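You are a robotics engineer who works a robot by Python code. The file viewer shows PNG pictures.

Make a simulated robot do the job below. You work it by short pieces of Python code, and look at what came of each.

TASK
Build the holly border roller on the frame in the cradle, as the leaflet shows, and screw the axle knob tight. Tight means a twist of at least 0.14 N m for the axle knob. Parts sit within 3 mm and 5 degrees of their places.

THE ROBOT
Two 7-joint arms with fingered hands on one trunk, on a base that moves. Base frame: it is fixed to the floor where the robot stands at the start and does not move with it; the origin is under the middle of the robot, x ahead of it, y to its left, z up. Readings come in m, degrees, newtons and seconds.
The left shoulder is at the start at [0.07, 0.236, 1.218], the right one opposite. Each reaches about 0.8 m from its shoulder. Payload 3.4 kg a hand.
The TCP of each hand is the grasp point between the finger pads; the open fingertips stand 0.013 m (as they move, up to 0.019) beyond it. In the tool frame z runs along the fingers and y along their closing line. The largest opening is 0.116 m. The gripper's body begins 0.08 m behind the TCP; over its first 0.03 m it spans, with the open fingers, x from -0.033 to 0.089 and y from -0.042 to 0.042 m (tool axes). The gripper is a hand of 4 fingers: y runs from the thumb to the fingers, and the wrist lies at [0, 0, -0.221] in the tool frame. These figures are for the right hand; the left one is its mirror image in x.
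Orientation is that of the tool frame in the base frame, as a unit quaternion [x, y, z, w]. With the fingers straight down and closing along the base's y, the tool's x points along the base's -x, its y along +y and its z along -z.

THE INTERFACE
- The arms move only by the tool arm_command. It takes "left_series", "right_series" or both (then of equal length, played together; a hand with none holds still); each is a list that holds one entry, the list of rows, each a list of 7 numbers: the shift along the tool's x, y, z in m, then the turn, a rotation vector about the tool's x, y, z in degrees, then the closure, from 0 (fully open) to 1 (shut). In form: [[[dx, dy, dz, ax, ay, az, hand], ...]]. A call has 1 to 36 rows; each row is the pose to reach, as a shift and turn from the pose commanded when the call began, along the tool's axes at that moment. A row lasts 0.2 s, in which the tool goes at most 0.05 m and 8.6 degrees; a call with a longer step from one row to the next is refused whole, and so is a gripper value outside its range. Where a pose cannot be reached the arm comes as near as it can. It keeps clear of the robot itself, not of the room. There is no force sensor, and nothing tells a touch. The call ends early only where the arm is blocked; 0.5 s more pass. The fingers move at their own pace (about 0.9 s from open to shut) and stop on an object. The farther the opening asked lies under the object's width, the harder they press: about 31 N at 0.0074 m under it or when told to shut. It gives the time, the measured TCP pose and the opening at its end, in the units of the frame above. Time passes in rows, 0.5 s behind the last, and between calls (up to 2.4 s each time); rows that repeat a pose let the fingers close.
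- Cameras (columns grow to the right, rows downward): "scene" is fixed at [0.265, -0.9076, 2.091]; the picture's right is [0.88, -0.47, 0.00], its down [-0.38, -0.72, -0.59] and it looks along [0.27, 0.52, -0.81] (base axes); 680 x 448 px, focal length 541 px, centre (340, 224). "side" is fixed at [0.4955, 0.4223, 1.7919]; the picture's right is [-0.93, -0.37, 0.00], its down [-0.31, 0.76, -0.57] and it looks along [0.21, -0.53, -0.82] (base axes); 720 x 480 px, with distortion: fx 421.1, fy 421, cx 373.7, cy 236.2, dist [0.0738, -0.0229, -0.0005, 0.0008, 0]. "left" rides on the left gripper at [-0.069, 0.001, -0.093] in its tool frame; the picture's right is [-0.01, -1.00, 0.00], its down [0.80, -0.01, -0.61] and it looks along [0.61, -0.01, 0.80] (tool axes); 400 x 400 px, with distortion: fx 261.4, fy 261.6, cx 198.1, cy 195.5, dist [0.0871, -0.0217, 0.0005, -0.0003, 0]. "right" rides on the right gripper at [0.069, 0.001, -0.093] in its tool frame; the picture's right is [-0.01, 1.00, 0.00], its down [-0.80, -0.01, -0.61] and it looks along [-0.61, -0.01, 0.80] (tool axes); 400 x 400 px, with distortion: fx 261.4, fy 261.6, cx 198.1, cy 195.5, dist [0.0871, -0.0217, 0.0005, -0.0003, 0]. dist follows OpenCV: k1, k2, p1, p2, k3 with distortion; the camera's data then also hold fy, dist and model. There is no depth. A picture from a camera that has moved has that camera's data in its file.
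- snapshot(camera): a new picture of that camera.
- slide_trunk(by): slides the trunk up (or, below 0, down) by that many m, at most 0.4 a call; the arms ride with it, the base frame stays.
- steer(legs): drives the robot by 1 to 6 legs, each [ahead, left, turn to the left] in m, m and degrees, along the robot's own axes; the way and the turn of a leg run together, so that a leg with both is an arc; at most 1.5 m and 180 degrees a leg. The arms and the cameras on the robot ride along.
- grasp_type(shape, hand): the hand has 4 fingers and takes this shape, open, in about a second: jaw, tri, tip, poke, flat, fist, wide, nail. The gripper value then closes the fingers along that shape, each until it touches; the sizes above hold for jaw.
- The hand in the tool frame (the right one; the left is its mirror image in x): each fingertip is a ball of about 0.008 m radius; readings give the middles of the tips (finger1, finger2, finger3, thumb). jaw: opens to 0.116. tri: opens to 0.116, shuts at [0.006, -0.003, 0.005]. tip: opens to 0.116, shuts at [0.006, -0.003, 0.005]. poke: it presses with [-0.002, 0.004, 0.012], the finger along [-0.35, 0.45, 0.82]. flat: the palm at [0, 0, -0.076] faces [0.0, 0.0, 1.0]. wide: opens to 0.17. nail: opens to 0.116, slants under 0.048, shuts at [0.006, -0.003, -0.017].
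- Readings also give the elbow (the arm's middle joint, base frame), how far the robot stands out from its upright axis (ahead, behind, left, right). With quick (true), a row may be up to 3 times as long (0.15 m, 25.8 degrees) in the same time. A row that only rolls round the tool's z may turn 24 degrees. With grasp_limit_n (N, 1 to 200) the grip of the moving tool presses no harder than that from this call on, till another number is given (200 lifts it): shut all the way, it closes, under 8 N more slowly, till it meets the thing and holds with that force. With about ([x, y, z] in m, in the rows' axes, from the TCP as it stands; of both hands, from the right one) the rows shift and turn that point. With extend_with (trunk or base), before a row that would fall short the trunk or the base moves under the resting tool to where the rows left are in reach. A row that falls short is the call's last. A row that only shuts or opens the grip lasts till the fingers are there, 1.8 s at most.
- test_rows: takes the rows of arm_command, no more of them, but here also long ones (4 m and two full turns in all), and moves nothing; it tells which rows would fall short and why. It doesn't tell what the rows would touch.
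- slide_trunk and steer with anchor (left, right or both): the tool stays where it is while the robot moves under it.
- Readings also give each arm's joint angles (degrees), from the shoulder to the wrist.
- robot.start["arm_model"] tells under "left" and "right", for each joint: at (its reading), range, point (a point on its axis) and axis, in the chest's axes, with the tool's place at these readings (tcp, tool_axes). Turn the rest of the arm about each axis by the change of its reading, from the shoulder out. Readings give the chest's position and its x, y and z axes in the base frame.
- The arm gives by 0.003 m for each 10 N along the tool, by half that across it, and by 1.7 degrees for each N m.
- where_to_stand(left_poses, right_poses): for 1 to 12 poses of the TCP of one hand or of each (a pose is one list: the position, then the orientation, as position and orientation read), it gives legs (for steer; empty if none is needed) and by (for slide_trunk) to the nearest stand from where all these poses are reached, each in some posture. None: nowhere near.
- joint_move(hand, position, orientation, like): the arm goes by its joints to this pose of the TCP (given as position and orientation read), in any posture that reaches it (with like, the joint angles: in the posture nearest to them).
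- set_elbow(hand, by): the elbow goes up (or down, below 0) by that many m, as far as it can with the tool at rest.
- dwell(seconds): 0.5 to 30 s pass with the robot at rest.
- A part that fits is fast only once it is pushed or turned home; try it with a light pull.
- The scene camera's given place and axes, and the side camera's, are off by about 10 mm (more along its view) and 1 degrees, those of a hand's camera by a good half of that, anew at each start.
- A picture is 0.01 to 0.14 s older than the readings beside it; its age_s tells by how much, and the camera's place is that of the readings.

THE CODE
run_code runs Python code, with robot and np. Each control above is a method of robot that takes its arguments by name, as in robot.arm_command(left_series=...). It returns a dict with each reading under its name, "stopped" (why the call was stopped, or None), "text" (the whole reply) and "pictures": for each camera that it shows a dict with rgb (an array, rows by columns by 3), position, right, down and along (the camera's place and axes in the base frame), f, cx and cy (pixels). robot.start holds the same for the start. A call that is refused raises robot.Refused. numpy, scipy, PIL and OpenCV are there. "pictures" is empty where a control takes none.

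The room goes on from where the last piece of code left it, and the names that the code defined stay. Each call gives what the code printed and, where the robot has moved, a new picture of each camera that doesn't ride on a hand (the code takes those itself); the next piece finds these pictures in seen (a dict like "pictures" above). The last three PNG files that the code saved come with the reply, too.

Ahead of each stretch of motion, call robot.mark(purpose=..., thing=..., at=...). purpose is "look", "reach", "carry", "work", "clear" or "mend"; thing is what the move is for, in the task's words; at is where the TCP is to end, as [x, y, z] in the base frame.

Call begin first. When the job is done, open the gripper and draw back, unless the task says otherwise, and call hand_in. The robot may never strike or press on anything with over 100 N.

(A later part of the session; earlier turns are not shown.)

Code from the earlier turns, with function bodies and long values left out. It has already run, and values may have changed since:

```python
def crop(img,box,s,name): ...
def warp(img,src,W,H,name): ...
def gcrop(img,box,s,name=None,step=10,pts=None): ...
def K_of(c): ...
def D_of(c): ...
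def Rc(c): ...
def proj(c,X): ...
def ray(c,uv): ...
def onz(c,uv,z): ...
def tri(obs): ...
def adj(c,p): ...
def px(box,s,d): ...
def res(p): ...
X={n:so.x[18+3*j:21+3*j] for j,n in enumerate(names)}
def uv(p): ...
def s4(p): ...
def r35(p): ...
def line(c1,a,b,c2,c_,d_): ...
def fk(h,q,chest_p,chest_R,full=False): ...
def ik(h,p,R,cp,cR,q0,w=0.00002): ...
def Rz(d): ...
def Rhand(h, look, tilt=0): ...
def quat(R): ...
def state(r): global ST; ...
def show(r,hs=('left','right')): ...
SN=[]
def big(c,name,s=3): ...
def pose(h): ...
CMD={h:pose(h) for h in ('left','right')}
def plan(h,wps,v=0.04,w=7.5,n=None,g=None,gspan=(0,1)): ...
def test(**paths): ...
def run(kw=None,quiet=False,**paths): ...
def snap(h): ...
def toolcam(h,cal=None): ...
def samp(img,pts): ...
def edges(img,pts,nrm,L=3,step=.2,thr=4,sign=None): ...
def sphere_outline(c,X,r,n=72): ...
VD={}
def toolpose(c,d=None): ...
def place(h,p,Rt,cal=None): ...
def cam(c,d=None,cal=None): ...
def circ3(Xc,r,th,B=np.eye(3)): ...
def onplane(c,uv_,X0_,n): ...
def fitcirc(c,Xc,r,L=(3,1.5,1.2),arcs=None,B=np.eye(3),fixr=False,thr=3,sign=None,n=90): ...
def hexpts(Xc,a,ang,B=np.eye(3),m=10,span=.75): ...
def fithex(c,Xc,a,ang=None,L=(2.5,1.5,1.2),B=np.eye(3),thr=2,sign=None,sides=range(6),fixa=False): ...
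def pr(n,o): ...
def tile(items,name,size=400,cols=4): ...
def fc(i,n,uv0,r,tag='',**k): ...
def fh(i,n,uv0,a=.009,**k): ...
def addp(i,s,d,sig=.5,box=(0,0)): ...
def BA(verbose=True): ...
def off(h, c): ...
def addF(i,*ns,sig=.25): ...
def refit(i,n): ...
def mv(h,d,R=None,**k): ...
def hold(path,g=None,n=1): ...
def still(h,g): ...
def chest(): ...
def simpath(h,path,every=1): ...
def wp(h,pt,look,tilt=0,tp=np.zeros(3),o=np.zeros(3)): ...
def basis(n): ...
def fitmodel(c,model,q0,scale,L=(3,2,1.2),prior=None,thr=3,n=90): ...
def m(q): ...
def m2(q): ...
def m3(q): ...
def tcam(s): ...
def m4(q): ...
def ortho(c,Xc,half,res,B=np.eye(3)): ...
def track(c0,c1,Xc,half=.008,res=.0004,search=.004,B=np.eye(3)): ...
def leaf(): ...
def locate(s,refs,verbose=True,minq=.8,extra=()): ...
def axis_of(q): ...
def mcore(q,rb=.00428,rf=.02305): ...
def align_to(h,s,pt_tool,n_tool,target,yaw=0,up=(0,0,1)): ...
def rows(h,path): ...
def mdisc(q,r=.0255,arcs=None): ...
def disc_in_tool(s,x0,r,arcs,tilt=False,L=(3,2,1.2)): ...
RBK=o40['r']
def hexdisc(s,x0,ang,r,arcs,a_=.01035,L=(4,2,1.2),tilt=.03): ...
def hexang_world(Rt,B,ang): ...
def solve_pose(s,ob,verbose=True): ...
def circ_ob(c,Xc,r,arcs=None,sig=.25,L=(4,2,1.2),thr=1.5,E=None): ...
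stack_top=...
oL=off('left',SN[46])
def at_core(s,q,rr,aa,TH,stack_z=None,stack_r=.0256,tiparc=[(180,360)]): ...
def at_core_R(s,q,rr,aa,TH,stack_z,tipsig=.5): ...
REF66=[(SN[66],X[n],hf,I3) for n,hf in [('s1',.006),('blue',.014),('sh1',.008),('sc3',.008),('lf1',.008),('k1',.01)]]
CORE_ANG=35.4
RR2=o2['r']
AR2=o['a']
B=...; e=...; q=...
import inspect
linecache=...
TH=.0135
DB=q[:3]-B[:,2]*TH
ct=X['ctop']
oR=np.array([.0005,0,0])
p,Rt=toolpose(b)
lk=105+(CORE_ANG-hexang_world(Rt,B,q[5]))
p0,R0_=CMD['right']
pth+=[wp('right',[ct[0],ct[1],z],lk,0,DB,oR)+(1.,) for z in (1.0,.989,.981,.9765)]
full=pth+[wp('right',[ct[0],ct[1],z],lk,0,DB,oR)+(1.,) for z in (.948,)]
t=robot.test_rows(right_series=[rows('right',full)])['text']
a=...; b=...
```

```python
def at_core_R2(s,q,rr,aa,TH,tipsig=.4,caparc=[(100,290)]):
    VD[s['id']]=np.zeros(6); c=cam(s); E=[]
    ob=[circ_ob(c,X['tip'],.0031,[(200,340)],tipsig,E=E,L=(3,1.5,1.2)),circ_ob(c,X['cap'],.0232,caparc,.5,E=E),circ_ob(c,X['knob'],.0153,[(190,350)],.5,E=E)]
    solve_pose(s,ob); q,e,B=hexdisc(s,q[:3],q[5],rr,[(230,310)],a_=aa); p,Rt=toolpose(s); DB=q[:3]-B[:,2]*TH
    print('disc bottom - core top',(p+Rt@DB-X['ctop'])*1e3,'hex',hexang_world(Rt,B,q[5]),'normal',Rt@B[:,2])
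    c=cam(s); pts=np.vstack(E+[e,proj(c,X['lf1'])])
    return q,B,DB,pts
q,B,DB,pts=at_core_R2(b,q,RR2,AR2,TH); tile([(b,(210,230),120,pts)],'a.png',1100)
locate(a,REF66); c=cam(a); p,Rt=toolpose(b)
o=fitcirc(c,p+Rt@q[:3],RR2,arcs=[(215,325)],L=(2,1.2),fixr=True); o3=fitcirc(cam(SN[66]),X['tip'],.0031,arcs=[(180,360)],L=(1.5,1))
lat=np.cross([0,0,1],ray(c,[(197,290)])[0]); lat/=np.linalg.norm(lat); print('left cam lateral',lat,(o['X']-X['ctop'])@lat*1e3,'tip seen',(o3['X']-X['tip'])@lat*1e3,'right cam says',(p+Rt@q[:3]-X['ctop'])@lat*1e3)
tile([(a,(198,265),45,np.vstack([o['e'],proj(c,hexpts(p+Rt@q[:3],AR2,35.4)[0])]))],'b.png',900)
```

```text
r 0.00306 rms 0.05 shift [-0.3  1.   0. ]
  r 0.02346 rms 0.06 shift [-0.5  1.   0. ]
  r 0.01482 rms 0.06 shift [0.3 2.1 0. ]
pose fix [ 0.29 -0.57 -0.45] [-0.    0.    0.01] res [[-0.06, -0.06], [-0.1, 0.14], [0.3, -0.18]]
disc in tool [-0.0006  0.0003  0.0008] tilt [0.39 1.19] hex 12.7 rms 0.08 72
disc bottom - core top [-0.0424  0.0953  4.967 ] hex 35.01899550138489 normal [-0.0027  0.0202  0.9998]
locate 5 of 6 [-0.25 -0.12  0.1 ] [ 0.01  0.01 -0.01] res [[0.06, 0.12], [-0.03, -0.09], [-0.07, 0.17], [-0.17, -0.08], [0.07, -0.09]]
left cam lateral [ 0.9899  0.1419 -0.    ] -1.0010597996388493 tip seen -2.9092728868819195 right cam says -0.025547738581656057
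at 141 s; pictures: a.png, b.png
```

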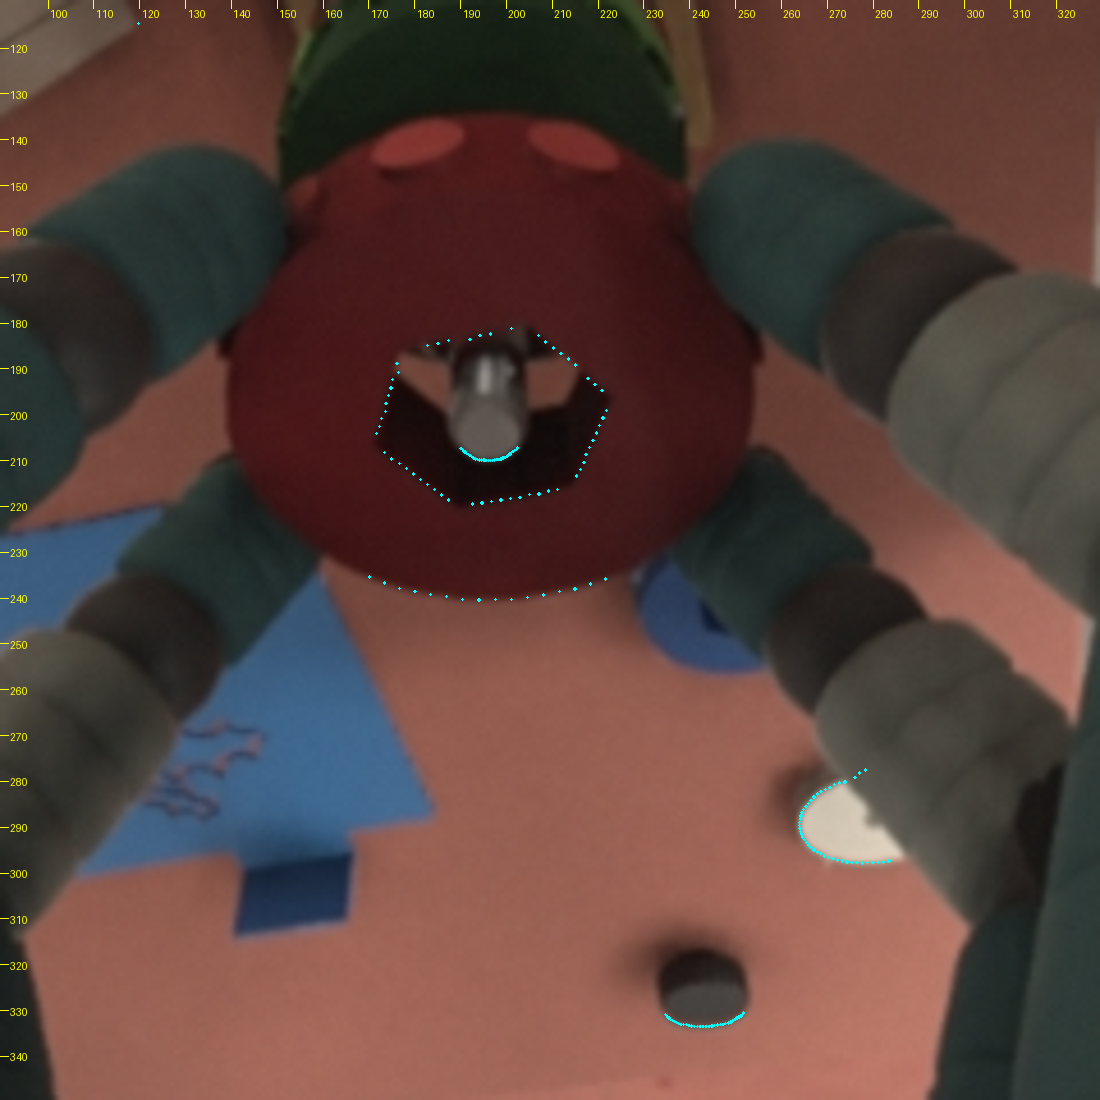

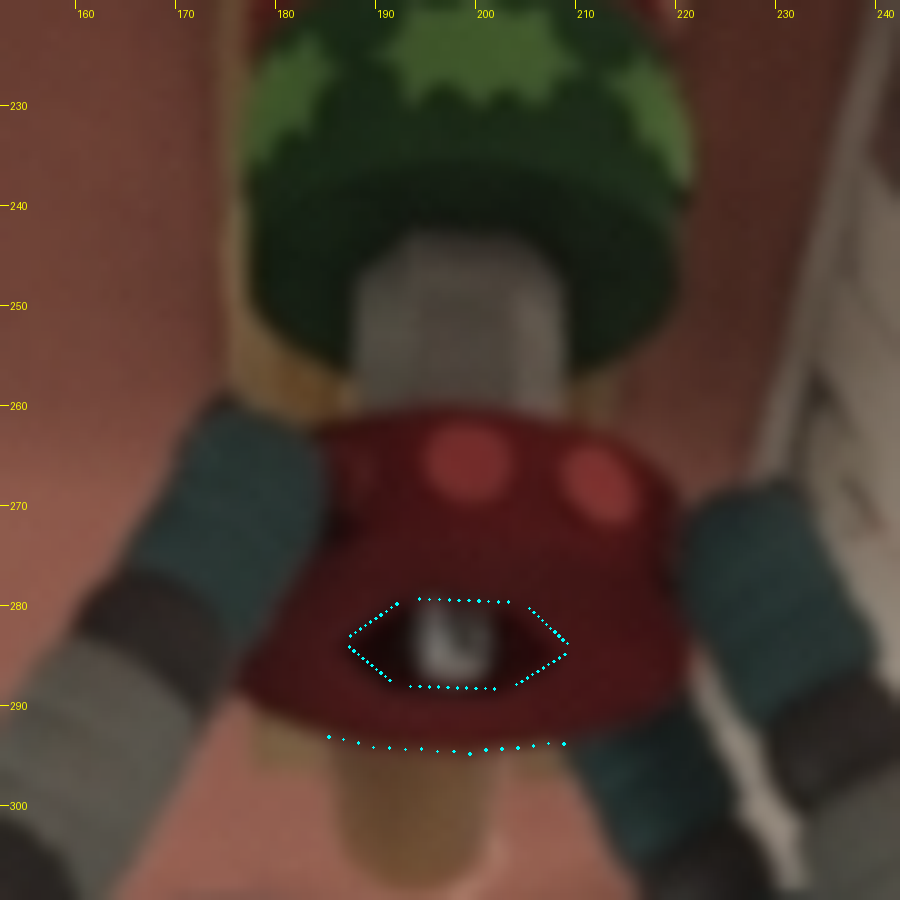

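```python
nn=(B[:,2]+[0,0,-1])/2; nn/=np.linalg.norm(nn)
tg_=align_to('right',b,DB,nn,X['ctop']+[0,0,.003],yaw=.4)
pth=[(tg_[0]+[0,0,-z],tg_[1],1.) for z in (0,.0015,.0035,.006,.009,.013)]
r=run(right=pth); print(r['right_fingertips']); a=snap('left'); b=snap('right')
tile([(b,(198,190),90,e),(a,(198,265),45,None)],'a.png',750)
```

```text
right rows 6 err mm [0.1 1.  1.7] deg [ 0.02 -0.16  0.19]
t 143.5 stopped None base [0.2583, -0.1786, -6.5] chest [0.2612, -0.1787, 1.2169]
right [0.6642, -0.1393, 0.9779] [-0.662, 0.75, 0.003, 0.004] 0.0373 [90.5, 1.9, -93.4, 87.3, -89.5, 86.0, 86.1] elbow [0.5748, -0.4358, 1.2193]
[[0.0191, 0.0259, 0.004], [-0.0189, 0.0262, 0.005], [-0.0197, -0.0262, 0.0046], [0.0179, -0.0262, 0.0039]]
at 144 s; pictures: scene, side, a.png
```

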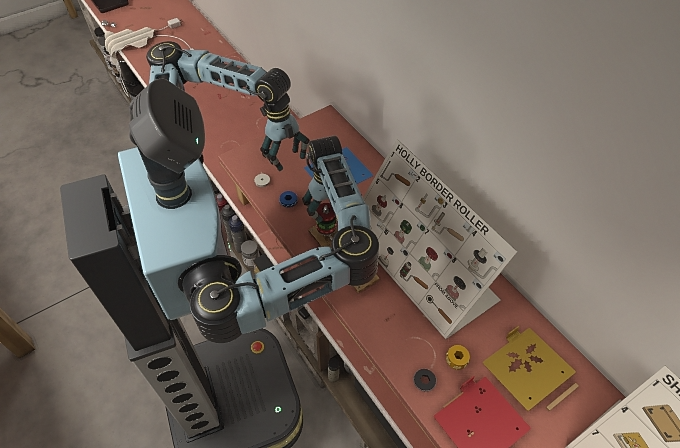

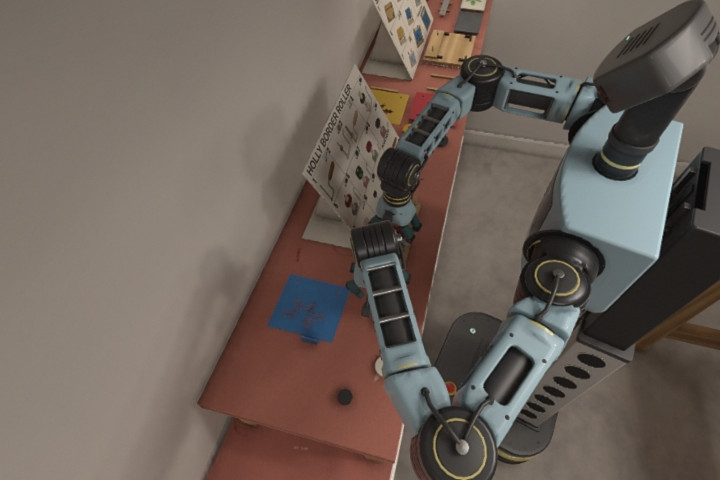

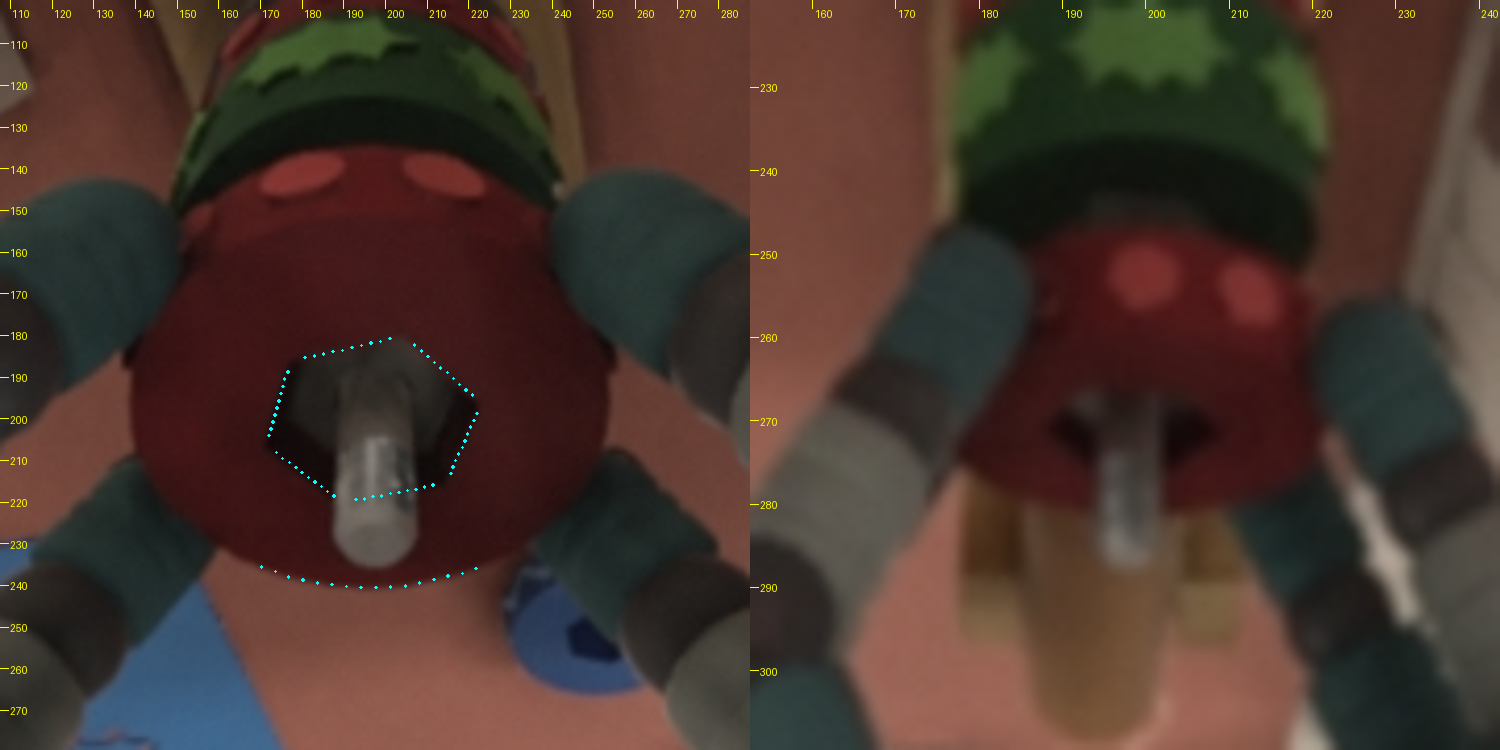

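```python
p0,R0_=CMD['right']
pth=[(p0+[0,0,-z],R0_,1.) for z in (.004,.009,.013,.0151)]
r=run(right=pth); a=snap('left'); b=snap('right')
robot.mark(purpose='clear',thing='second red disc',at=[0.664,-0.139,0.9625])
its=[(b,(198,200),110,e),(a,(198,250),50,None)]
if not r['stopped']:
    r=run(right=still('right',.5)); a=snap('left'); b=snap('right'); print(a['id'],b['id']); its+=[(b,(198,200),110,e),(a,(198,250),50,None)]
    o=fithex(cam(b),X['ctop'],.0085,35,sides=[3,4,5],L=(6,3,1.5)); pr('core',o)
    locate(a,REF66); q2,e2=stack_top(cam(a),.961,r=.0256)
tile(its,'a.png',650,2)
```

```text
right rows 4 err mm [-0.1 -0.3  1.9] deg [ 0.1  -0.24  0.19]
t 144.9 stopped None base [0.2583, -0.1786, -6.5] chest [0.2609, -0.1784, 1.217]
right [0.664, -0.1406, 0.963] [-0.662, 0.75, 0.003, 0.005] 0.038 [89.2, 2.0, -94.7, 87.5, -90.7, 84.6, 86.2] elbow [0.5732, -0.4339, 1.2087]
right rows 1 err mm [-0.6 -1.4  0.8] deg [ 0.02 -0.16  0.19]
t 146.1 stopped None base [0.2583, -0.1786, -6.5] chest [0.2611, -0.1787, 1.2169]
right [0.6635, -0.1417, 0.9619] [-0.662, 0.75, 0.003, 0.004] 0.0582 [89.1, 2.0, -94.8, 87.5, -90.8, 84.6, 86.2] elbow [0.5732, -0.4339, 1.2087]
88 89
core {'X': array([ 0.6655, -0.1399,  0.9725]), 'a': np.float64(0.0095), 'ang': np.float64(37.2342), 'uv': array([191.465 , 222.2987]), 'rms': np.float64(0.194), 'n': np.int64(26), 'cost': np.float64(4.1453)}
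locate 5 of 6 [-0.21 -0.2   0.12] [ 0.01  0.01 -0.  ] res [[0.05, 0.11], [-0.04, -0.07], [-0.08, 0.18], [-0.1, -0.09], [0.08, -0.09]]
stack top [ 0.6641 -0.1394  0.9623] 0.15480499532426065
at 146 s; pictures: scene, side, a.png
```

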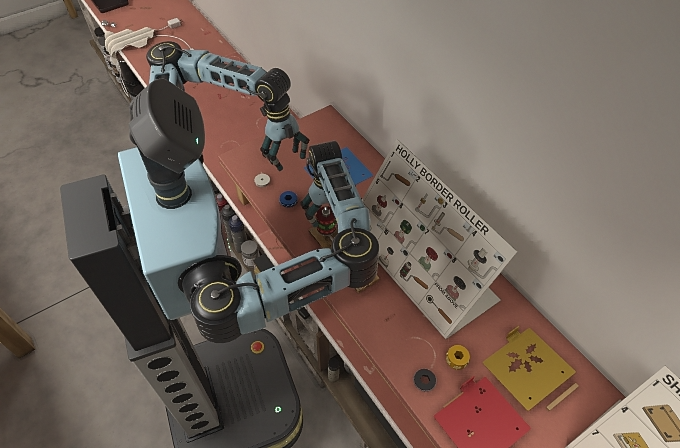

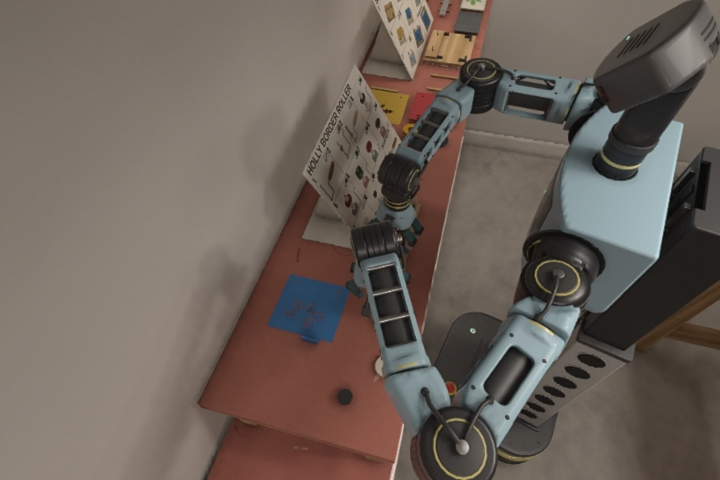

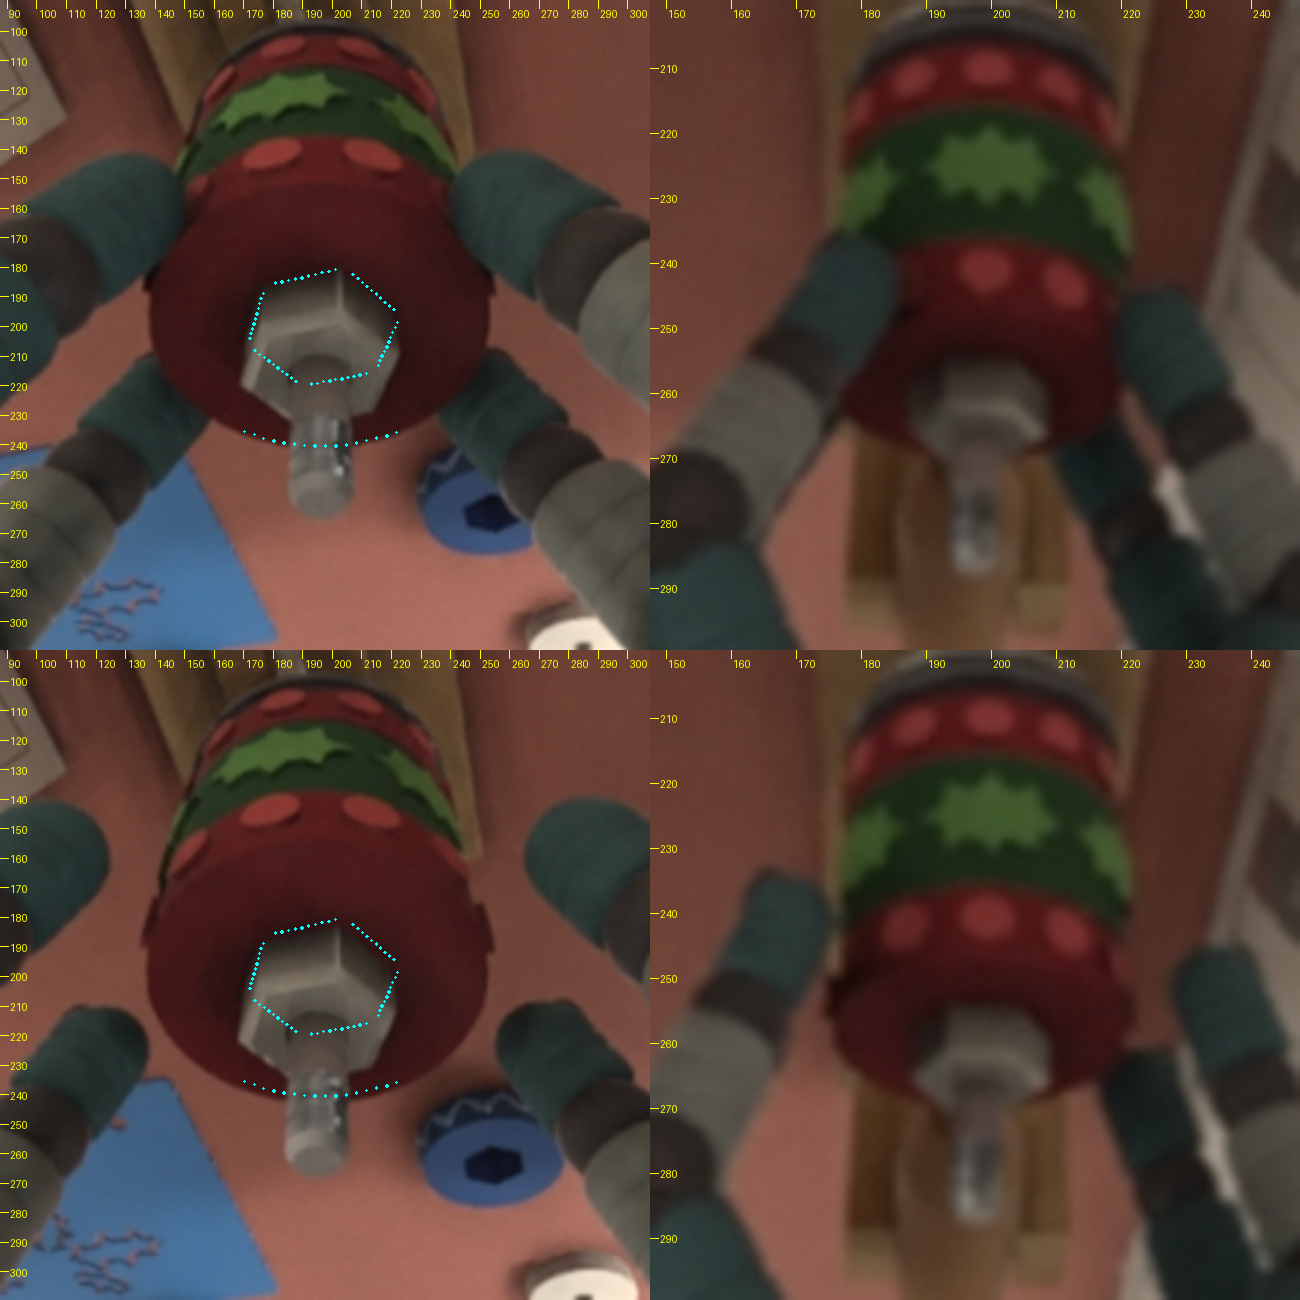

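```python
p0,R0_=CMD['right']; rr=X['blackR']; oR=np.array([0,0,.0005])
pth=plan('right',[(p0+[0,-.002,.042],R0_),(p0+[.003,-.07,.06],R0_),wp('right',[.67,-.40,1.005],93,0,o=oR),wp('right',[.674,-.57,.965],100,0,o=oR),wp('right',[rr[0],rr[1],.915],100,0,o=oR)],g=.48,v=.042)
t=robot.test_rows(right_series=[rows('right',pth)])['text']; print(len(pth),t); print(np.array([x[0] for x in pth]).round(3)); simpath('right',pth,4)
if t.startswith('every'):
    robot.mark(purpose='reach',thing='second black disc',at=[0.675,-0.620,0.873])
    r=run(right=pth); a=snap('left'); b=snap('right'); print(a['id'],b['id']); big(b,'a.png',2.5); tile([(a,(198,250),55,None)],'b.png',700)
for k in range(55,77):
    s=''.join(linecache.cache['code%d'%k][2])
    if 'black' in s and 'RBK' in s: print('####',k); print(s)
```

```text
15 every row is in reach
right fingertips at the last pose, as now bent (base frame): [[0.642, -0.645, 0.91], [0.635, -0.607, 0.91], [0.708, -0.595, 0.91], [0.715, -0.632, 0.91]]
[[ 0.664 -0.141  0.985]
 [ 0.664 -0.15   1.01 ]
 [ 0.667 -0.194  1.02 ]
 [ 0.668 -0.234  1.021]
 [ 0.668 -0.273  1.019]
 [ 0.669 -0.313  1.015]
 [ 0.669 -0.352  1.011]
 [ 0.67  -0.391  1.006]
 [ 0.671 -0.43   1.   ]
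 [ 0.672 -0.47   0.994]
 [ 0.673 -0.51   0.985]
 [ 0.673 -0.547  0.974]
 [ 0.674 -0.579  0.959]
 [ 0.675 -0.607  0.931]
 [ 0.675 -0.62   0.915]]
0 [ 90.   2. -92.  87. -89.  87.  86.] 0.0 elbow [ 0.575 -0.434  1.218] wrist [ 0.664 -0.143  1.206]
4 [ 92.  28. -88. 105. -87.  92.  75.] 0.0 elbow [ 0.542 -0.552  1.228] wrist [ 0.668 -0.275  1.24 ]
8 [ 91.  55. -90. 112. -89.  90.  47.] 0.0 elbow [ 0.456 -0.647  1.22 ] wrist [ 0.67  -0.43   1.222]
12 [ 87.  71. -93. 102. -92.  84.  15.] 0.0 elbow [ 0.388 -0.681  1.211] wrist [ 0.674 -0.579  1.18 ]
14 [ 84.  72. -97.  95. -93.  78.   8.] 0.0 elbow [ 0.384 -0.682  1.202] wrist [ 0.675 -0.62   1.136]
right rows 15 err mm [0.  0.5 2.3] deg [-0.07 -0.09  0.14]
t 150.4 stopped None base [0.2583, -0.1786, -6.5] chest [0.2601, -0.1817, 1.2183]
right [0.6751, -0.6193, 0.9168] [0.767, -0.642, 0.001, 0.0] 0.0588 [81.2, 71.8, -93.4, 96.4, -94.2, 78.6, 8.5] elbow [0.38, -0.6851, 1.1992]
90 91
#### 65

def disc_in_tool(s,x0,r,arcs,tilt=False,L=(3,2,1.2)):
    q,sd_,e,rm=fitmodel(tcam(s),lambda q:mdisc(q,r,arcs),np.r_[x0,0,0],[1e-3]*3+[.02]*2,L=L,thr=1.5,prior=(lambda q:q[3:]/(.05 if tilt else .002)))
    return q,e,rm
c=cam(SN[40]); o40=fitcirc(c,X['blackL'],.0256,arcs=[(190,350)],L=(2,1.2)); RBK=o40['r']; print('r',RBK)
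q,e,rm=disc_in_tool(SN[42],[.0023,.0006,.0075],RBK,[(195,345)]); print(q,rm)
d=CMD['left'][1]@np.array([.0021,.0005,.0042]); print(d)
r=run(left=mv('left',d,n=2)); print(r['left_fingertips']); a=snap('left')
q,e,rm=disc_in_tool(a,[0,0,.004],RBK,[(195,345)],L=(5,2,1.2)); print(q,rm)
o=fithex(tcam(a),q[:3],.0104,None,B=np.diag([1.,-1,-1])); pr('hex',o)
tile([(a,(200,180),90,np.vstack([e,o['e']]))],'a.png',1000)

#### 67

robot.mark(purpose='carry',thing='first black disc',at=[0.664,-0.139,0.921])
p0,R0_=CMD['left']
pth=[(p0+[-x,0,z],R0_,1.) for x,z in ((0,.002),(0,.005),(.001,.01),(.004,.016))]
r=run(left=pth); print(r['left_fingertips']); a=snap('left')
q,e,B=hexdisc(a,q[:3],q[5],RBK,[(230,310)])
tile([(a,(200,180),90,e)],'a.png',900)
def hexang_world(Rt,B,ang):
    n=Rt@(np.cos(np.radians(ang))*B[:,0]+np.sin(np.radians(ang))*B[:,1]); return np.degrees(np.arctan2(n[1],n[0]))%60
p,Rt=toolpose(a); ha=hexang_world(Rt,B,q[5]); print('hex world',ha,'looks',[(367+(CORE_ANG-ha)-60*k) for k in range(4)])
at 150 s; pictures: scene, side, a.png, b.png
```

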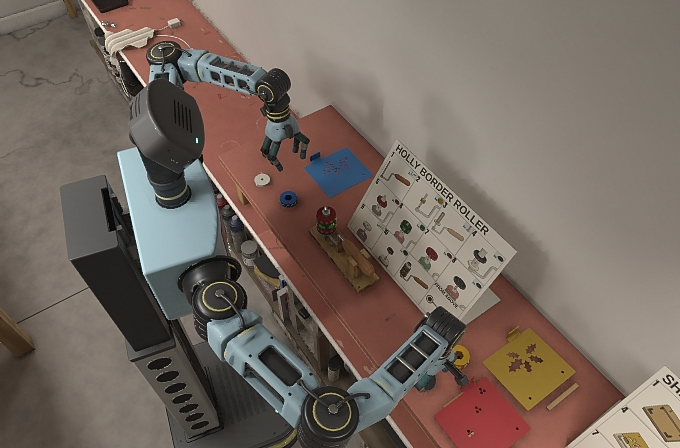

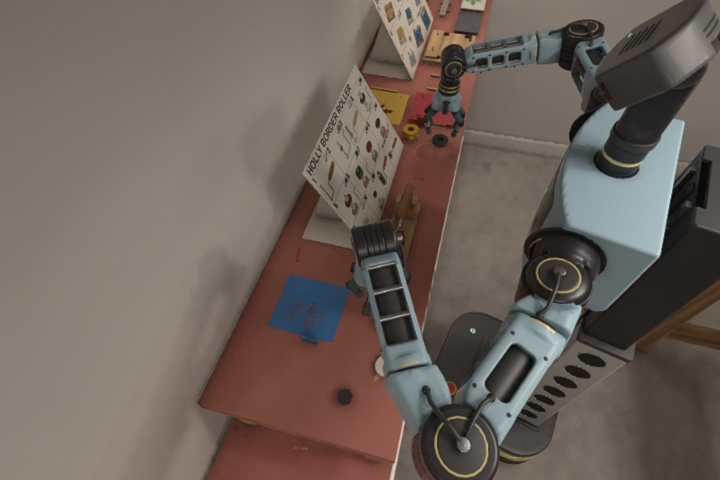

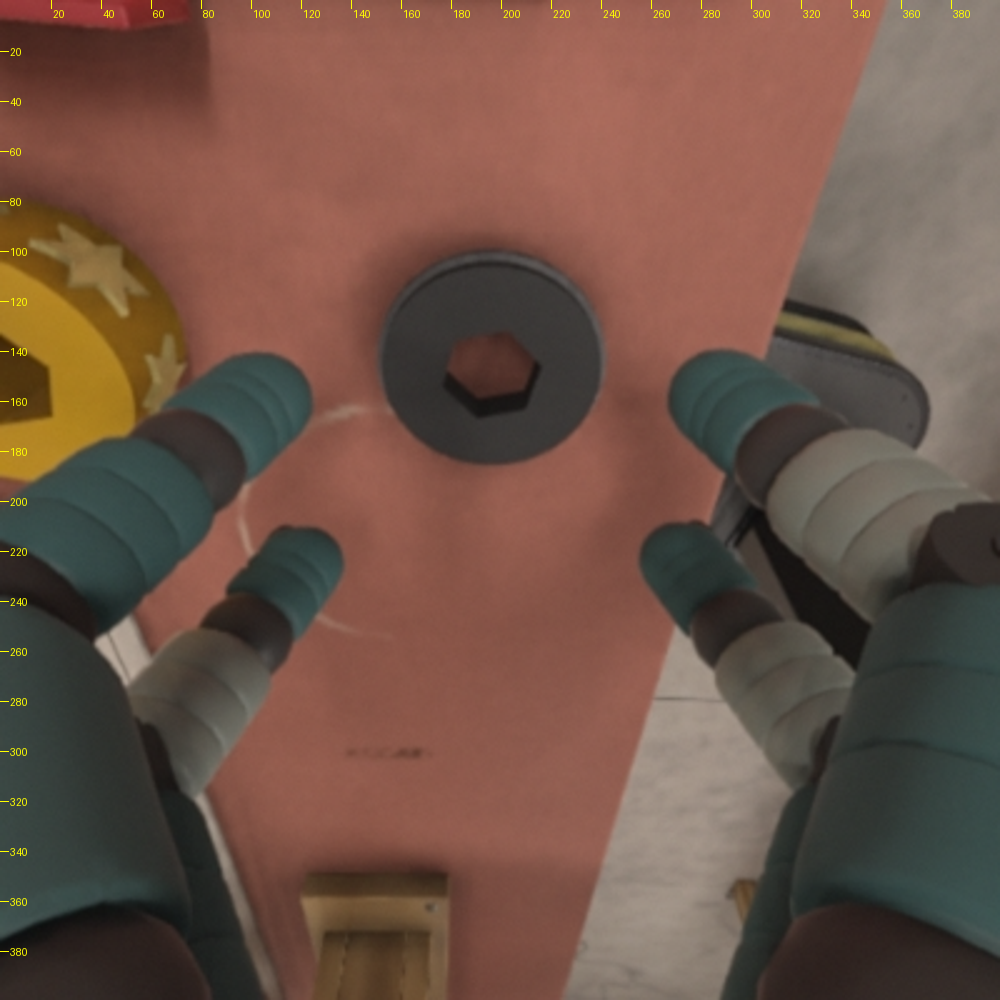

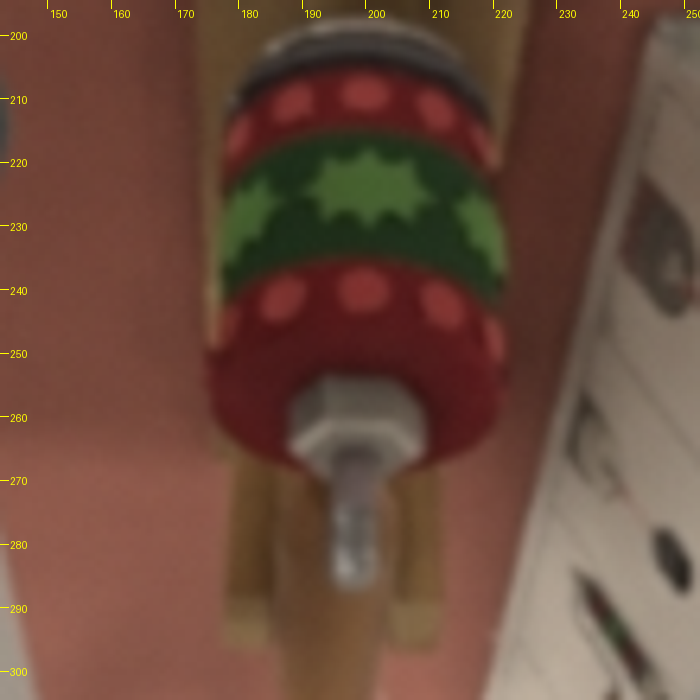

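```python
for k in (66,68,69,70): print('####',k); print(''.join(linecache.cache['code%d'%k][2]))
c=cam(b); o=fithex(c,onz(c,[(196,149.5)],X['blackR'][2])[0],.0103,51); pr('black',o); o2=fitcirc(c,o['X'],.0257,arcs=[(195,345)]); pr('rim',o2); RB2=o2['r']; AB2=o['a']
oR=off('right',b); print(oR,RBK)
tile([(b,(198,145),60,np.vstack([o['e'],o2['e']]))],'a.png',800)
```

```text
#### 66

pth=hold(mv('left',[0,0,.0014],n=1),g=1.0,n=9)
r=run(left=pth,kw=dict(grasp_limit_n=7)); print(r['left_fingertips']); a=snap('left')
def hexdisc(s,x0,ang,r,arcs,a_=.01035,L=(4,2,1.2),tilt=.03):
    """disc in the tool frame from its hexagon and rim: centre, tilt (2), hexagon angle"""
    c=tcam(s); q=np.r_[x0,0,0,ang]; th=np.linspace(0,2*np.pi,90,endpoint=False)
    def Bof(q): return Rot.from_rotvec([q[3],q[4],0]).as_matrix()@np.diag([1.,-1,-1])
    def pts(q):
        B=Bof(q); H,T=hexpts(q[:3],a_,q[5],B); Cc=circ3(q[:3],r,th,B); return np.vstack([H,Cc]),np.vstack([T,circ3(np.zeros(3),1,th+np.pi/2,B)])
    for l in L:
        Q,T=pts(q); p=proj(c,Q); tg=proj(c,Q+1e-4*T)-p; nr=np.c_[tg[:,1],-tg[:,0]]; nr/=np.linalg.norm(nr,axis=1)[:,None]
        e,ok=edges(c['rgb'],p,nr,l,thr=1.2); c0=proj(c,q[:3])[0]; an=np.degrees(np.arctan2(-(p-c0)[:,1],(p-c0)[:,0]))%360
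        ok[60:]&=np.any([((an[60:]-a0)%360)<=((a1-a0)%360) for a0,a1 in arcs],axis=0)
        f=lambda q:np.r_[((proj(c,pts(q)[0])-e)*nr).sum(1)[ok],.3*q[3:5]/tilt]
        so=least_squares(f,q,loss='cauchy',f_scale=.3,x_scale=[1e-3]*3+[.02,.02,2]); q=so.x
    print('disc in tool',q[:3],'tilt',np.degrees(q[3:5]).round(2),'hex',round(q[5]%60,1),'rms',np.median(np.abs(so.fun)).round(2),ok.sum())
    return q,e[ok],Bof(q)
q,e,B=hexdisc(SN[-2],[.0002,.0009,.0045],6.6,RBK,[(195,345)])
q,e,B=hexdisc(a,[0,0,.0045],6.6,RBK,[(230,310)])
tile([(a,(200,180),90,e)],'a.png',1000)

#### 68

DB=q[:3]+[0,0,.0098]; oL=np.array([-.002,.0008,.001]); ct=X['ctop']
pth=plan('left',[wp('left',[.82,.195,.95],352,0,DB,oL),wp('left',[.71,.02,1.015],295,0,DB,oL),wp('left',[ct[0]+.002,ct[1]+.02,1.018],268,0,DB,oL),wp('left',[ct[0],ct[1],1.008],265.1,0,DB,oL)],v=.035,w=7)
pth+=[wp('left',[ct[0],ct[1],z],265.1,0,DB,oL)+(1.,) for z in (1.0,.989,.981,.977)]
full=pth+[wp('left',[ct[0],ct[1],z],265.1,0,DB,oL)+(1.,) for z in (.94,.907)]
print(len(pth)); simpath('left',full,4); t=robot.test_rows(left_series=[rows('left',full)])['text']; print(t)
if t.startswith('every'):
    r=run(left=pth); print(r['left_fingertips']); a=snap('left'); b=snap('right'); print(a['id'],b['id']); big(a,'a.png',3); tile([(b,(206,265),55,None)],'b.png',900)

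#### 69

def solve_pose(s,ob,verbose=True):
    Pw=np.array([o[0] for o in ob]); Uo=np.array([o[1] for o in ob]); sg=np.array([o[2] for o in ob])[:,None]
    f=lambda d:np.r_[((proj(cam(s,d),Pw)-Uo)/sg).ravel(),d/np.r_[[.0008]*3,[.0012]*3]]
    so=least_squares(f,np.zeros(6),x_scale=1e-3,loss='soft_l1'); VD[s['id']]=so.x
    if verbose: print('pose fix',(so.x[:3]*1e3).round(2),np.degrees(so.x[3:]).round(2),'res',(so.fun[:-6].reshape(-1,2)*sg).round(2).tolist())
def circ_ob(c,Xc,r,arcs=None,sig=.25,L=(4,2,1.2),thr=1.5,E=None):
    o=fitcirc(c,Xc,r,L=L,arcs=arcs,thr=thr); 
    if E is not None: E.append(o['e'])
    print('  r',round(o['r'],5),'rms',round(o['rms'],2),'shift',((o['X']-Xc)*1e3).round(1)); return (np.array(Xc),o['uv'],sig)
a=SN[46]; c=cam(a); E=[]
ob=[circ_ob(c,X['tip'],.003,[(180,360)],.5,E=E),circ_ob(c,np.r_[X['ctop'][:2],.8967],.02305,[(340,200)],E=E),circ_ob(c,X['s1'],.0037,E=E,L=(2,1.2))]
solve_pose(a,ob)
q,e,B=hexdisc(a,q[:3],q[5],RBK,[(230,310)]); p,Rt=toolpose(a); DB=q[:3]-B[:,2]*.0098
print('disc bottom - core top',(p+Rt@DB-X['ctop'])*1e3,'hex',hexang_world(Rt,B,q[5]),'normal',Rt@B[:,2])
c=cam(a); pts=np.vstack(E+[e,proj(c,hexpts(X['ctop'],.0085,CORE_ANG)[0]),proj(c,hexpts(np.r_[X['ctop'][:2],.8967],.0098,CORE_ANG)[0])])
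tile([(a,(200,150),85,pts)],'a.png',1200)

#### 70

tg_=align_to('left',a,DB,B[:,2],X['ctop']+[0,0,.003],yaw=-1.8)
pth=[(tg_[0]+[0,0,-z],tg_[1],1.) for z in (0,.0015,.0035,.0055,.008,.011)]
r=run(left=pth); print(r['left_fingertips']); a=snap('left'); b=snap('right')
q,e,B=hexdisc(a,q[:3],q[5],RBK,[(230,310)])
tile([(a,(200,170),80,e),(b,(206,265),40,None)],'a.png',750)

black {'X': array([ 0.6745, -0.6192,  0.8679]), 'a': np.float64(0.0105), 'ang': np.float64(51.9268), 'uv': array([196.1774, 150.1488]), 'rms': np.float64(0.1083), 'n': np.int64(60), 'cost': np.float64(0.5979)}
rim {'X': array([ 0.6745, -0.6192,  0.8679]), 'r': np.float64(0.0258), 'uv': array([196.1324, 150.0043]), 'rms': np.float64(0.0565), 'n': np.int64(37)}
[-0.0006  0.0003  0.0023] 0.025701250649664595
at 150 s; pictures: a.png
```

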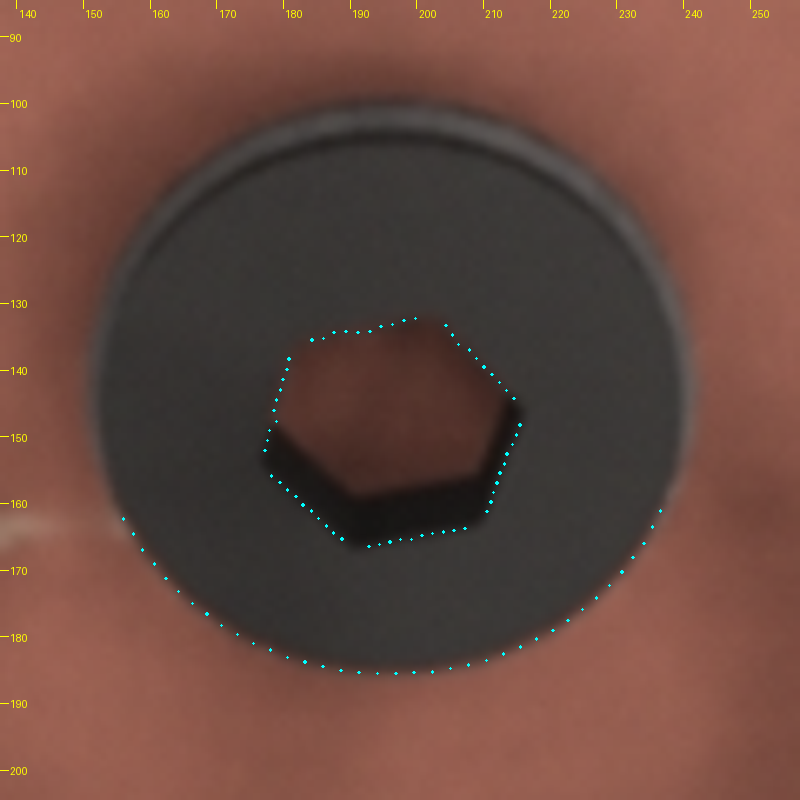

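```python
q,e,B=hexdisc(b,[0,0,.048],(o['ang']-100)%60,RBK,[(195,345)],a_=.01045,L=(6,3,1.5,1.2),tilt=.005)
oR=np.array([-.0006,.0003,.0017])
r=run(right=plan('right',[wp('right',np.r_[o['X'][:2],.8724],100,0,o=oR)],v=.016)); print(r['right_fingertips']); b=snap('right')
q,e,B=hexdisc(b,[0,0,.0045],(o['ang']-100)%60,RBK,[(195,345)],a_=.01045,L=(6,3,1.5,1.2)); its=[(b,(198,185),90,e)]
if np.linalg.norm(q[:2])<.002 and q[2]<.005:
    r=run(right=still('right',1.)*9,kw=dict(grasp_limit_n=7)); print(r['right_fingertips']); b=snap('right')
    q,e,B=hexdisc(b,q[:3],q[5],RBK,[(230,310)],a_=.01045); its.append((b,(198,185),90,e))
tile(its,'a.png',700)
```

```text
disc in tool [-0.0002 -0.      0.0486] tilt [0.01 0.1 ] hex 12.0 rms 0.07 97
right rows 4 err mm [0.3 0.5 3.1] deg [ 0.01 -0.16 -0.02]
t 151.8 stopped None base [0.2583, -0.1786, -6.5] chest [0.26, -0.1806, 1.2189]
right [0.6754, -0.619, 0.8738] [0.766, -0.643, 0.001, -0.001] 0.059 [76.4, 69.4, -95.0, 93.0, -96.0, 72.4, 8.2] elbow [0.3886, -0.6818, 1.1896]
[[0.0197, 0.0374, 0.0044], [-0.019, 0.0359, 0.0031], [-0.0183, -0.0381, 0.0039], [0.019, -0.0377, 0.0035]]
disc in tool [0.0001 0.0006 0.0048] tilt [-0.19 -0.16] hex 11.6 rms 0.08 96
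right rows 9 err mm [0.6 0.5 3.2] deg [ 0.    0.   -0.02]
t 153.8 stopped None base [0.2583, -0.1786, -6.5] chest [0.2602, -0.1807, 1.2188]
right [0.6757, -0.619, 0.8739] [0.766, -0.643, 0.0, 0.0] 0.0383 [76.5, 69.3, -95.0, 92.8, -95.8, 72.6, 8.1] elbow [0.3923, -0.6814, 1.1886]
[[0.0188, 0.0241, 0.0043], [-0.0193, 0.0279, 0.0039], [-0.019, -0.0291, 0.0034], [0.0188, -0.0236, 0.0042]]
disc in tool [-0.0004  0.001   0.0057] tilt [-2.66 -1.13] hex 12.6 rms 0.25 46
at 154 s; pictures: scene, side, a.png
```

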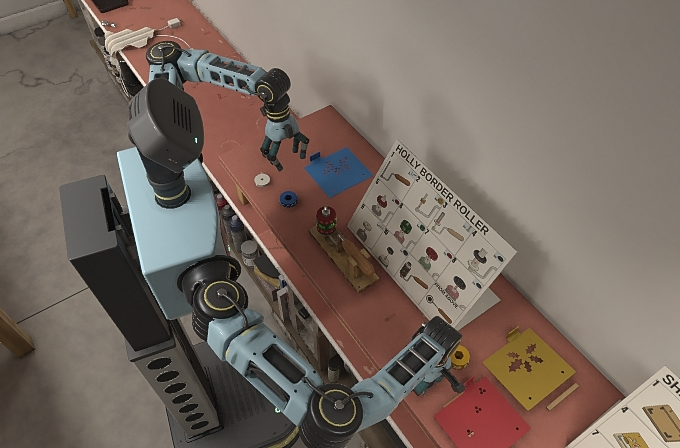

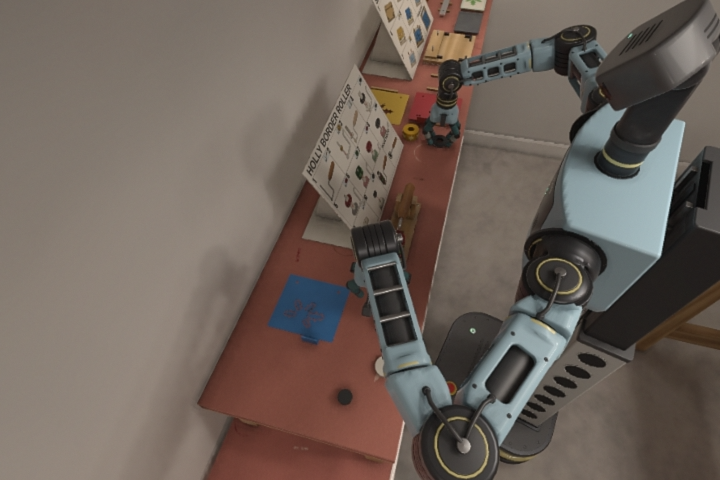

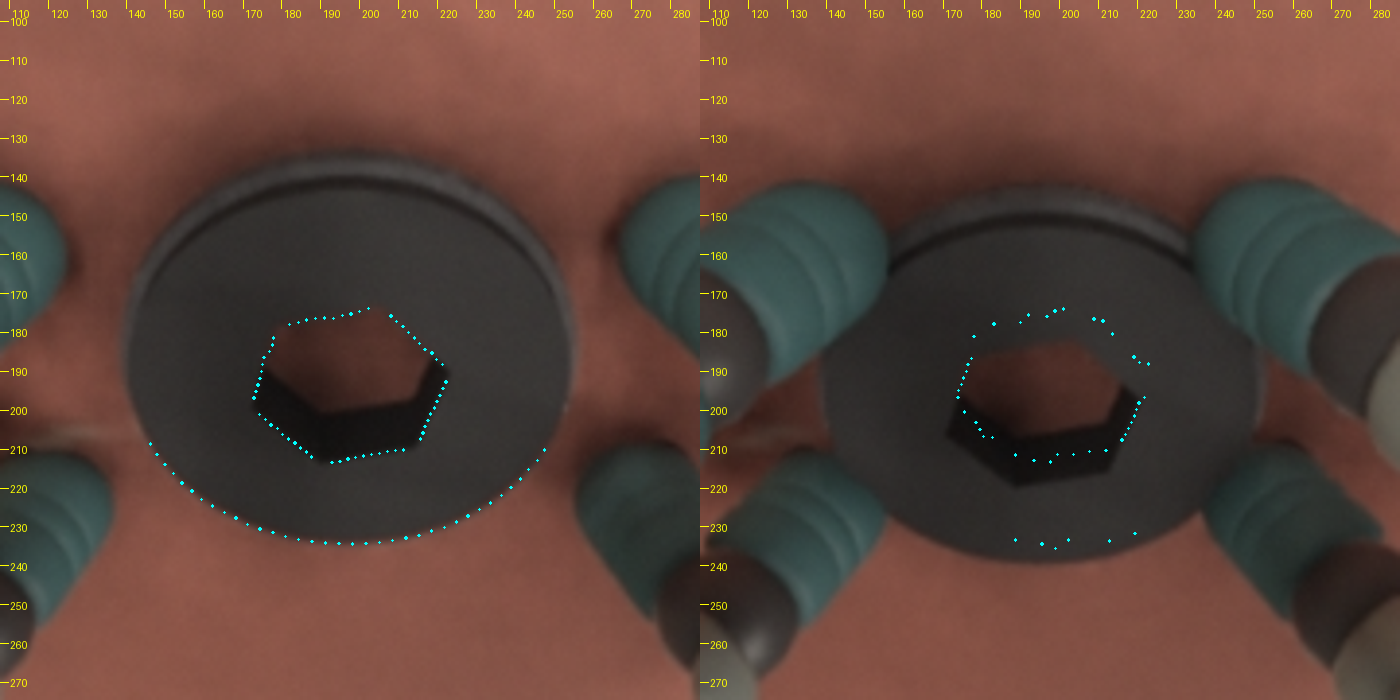

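```python
q,e,B=hexdisc(b,[-.0038,-.0002,.0048],11.6,RBK,[(230,310)],a_=.01045,L=(5,3,1.5,1.2)); its=[(b,(198,190),90,e)]
robot.mark(purpose='carry',thing='second black disc',at=[0.664,-0.139,0.976])
p0,R0_=CMD['right']
pth=[(p0+[0,y,z],R0_,1.) for y,z in ((0,.002),(0,.005),(.001,.010),(.004,.018))]
r=run(right=pth); print(r['right_fingertips']); b=snap('right')
q,e,B=hexdisc(b,q[:3],q[5],RBK,[(230,310)],a_=.01045,L=(5,3,1.5,1.2)); its.append((b,(198,190),90,e))
tile(its,'a.png',700)
p,Rt=toolpose(b); ha=hexang_world(Rt,B,q[5]); print('hex world',ha)
```

```text
disc in tool [-0.004  -0.0003  0.0047] tilt [0.07 0.45] hex 11.9 rms 0.07 76
right rows 4 err mm [0.9 0.8 0.2] deg [-0.07 -0.09 -0.02]
t 155.1 stopped None base [0.2583, -0.1786, -6.5] chest [0.26, -0.1803, 1.2184]
right [0.676, -0.6147, 0.8889] [0.766, -0.643, 0.001, 0.0] 0.0375 [81.2, 70.1, -97.8, 94.9, -94.7, 74.1, 9.2] elbow [0.3898, -0.6801, 1.1967]
[[0.0188, 0.0241, 0.0043], [-0.0193, 0.0279, 0.0039], [-0.0189, -0.0283, 0.0038], [0.0188, -0.0236, 0.0042]]
disc in tool [-0.004  -0.0004  0.0046] tilt [-0.04  0.46] hex 11.9 rms 0.09 76
hex world 51.85276634624941
at 155 s; pictures: scene, side, a.png
```

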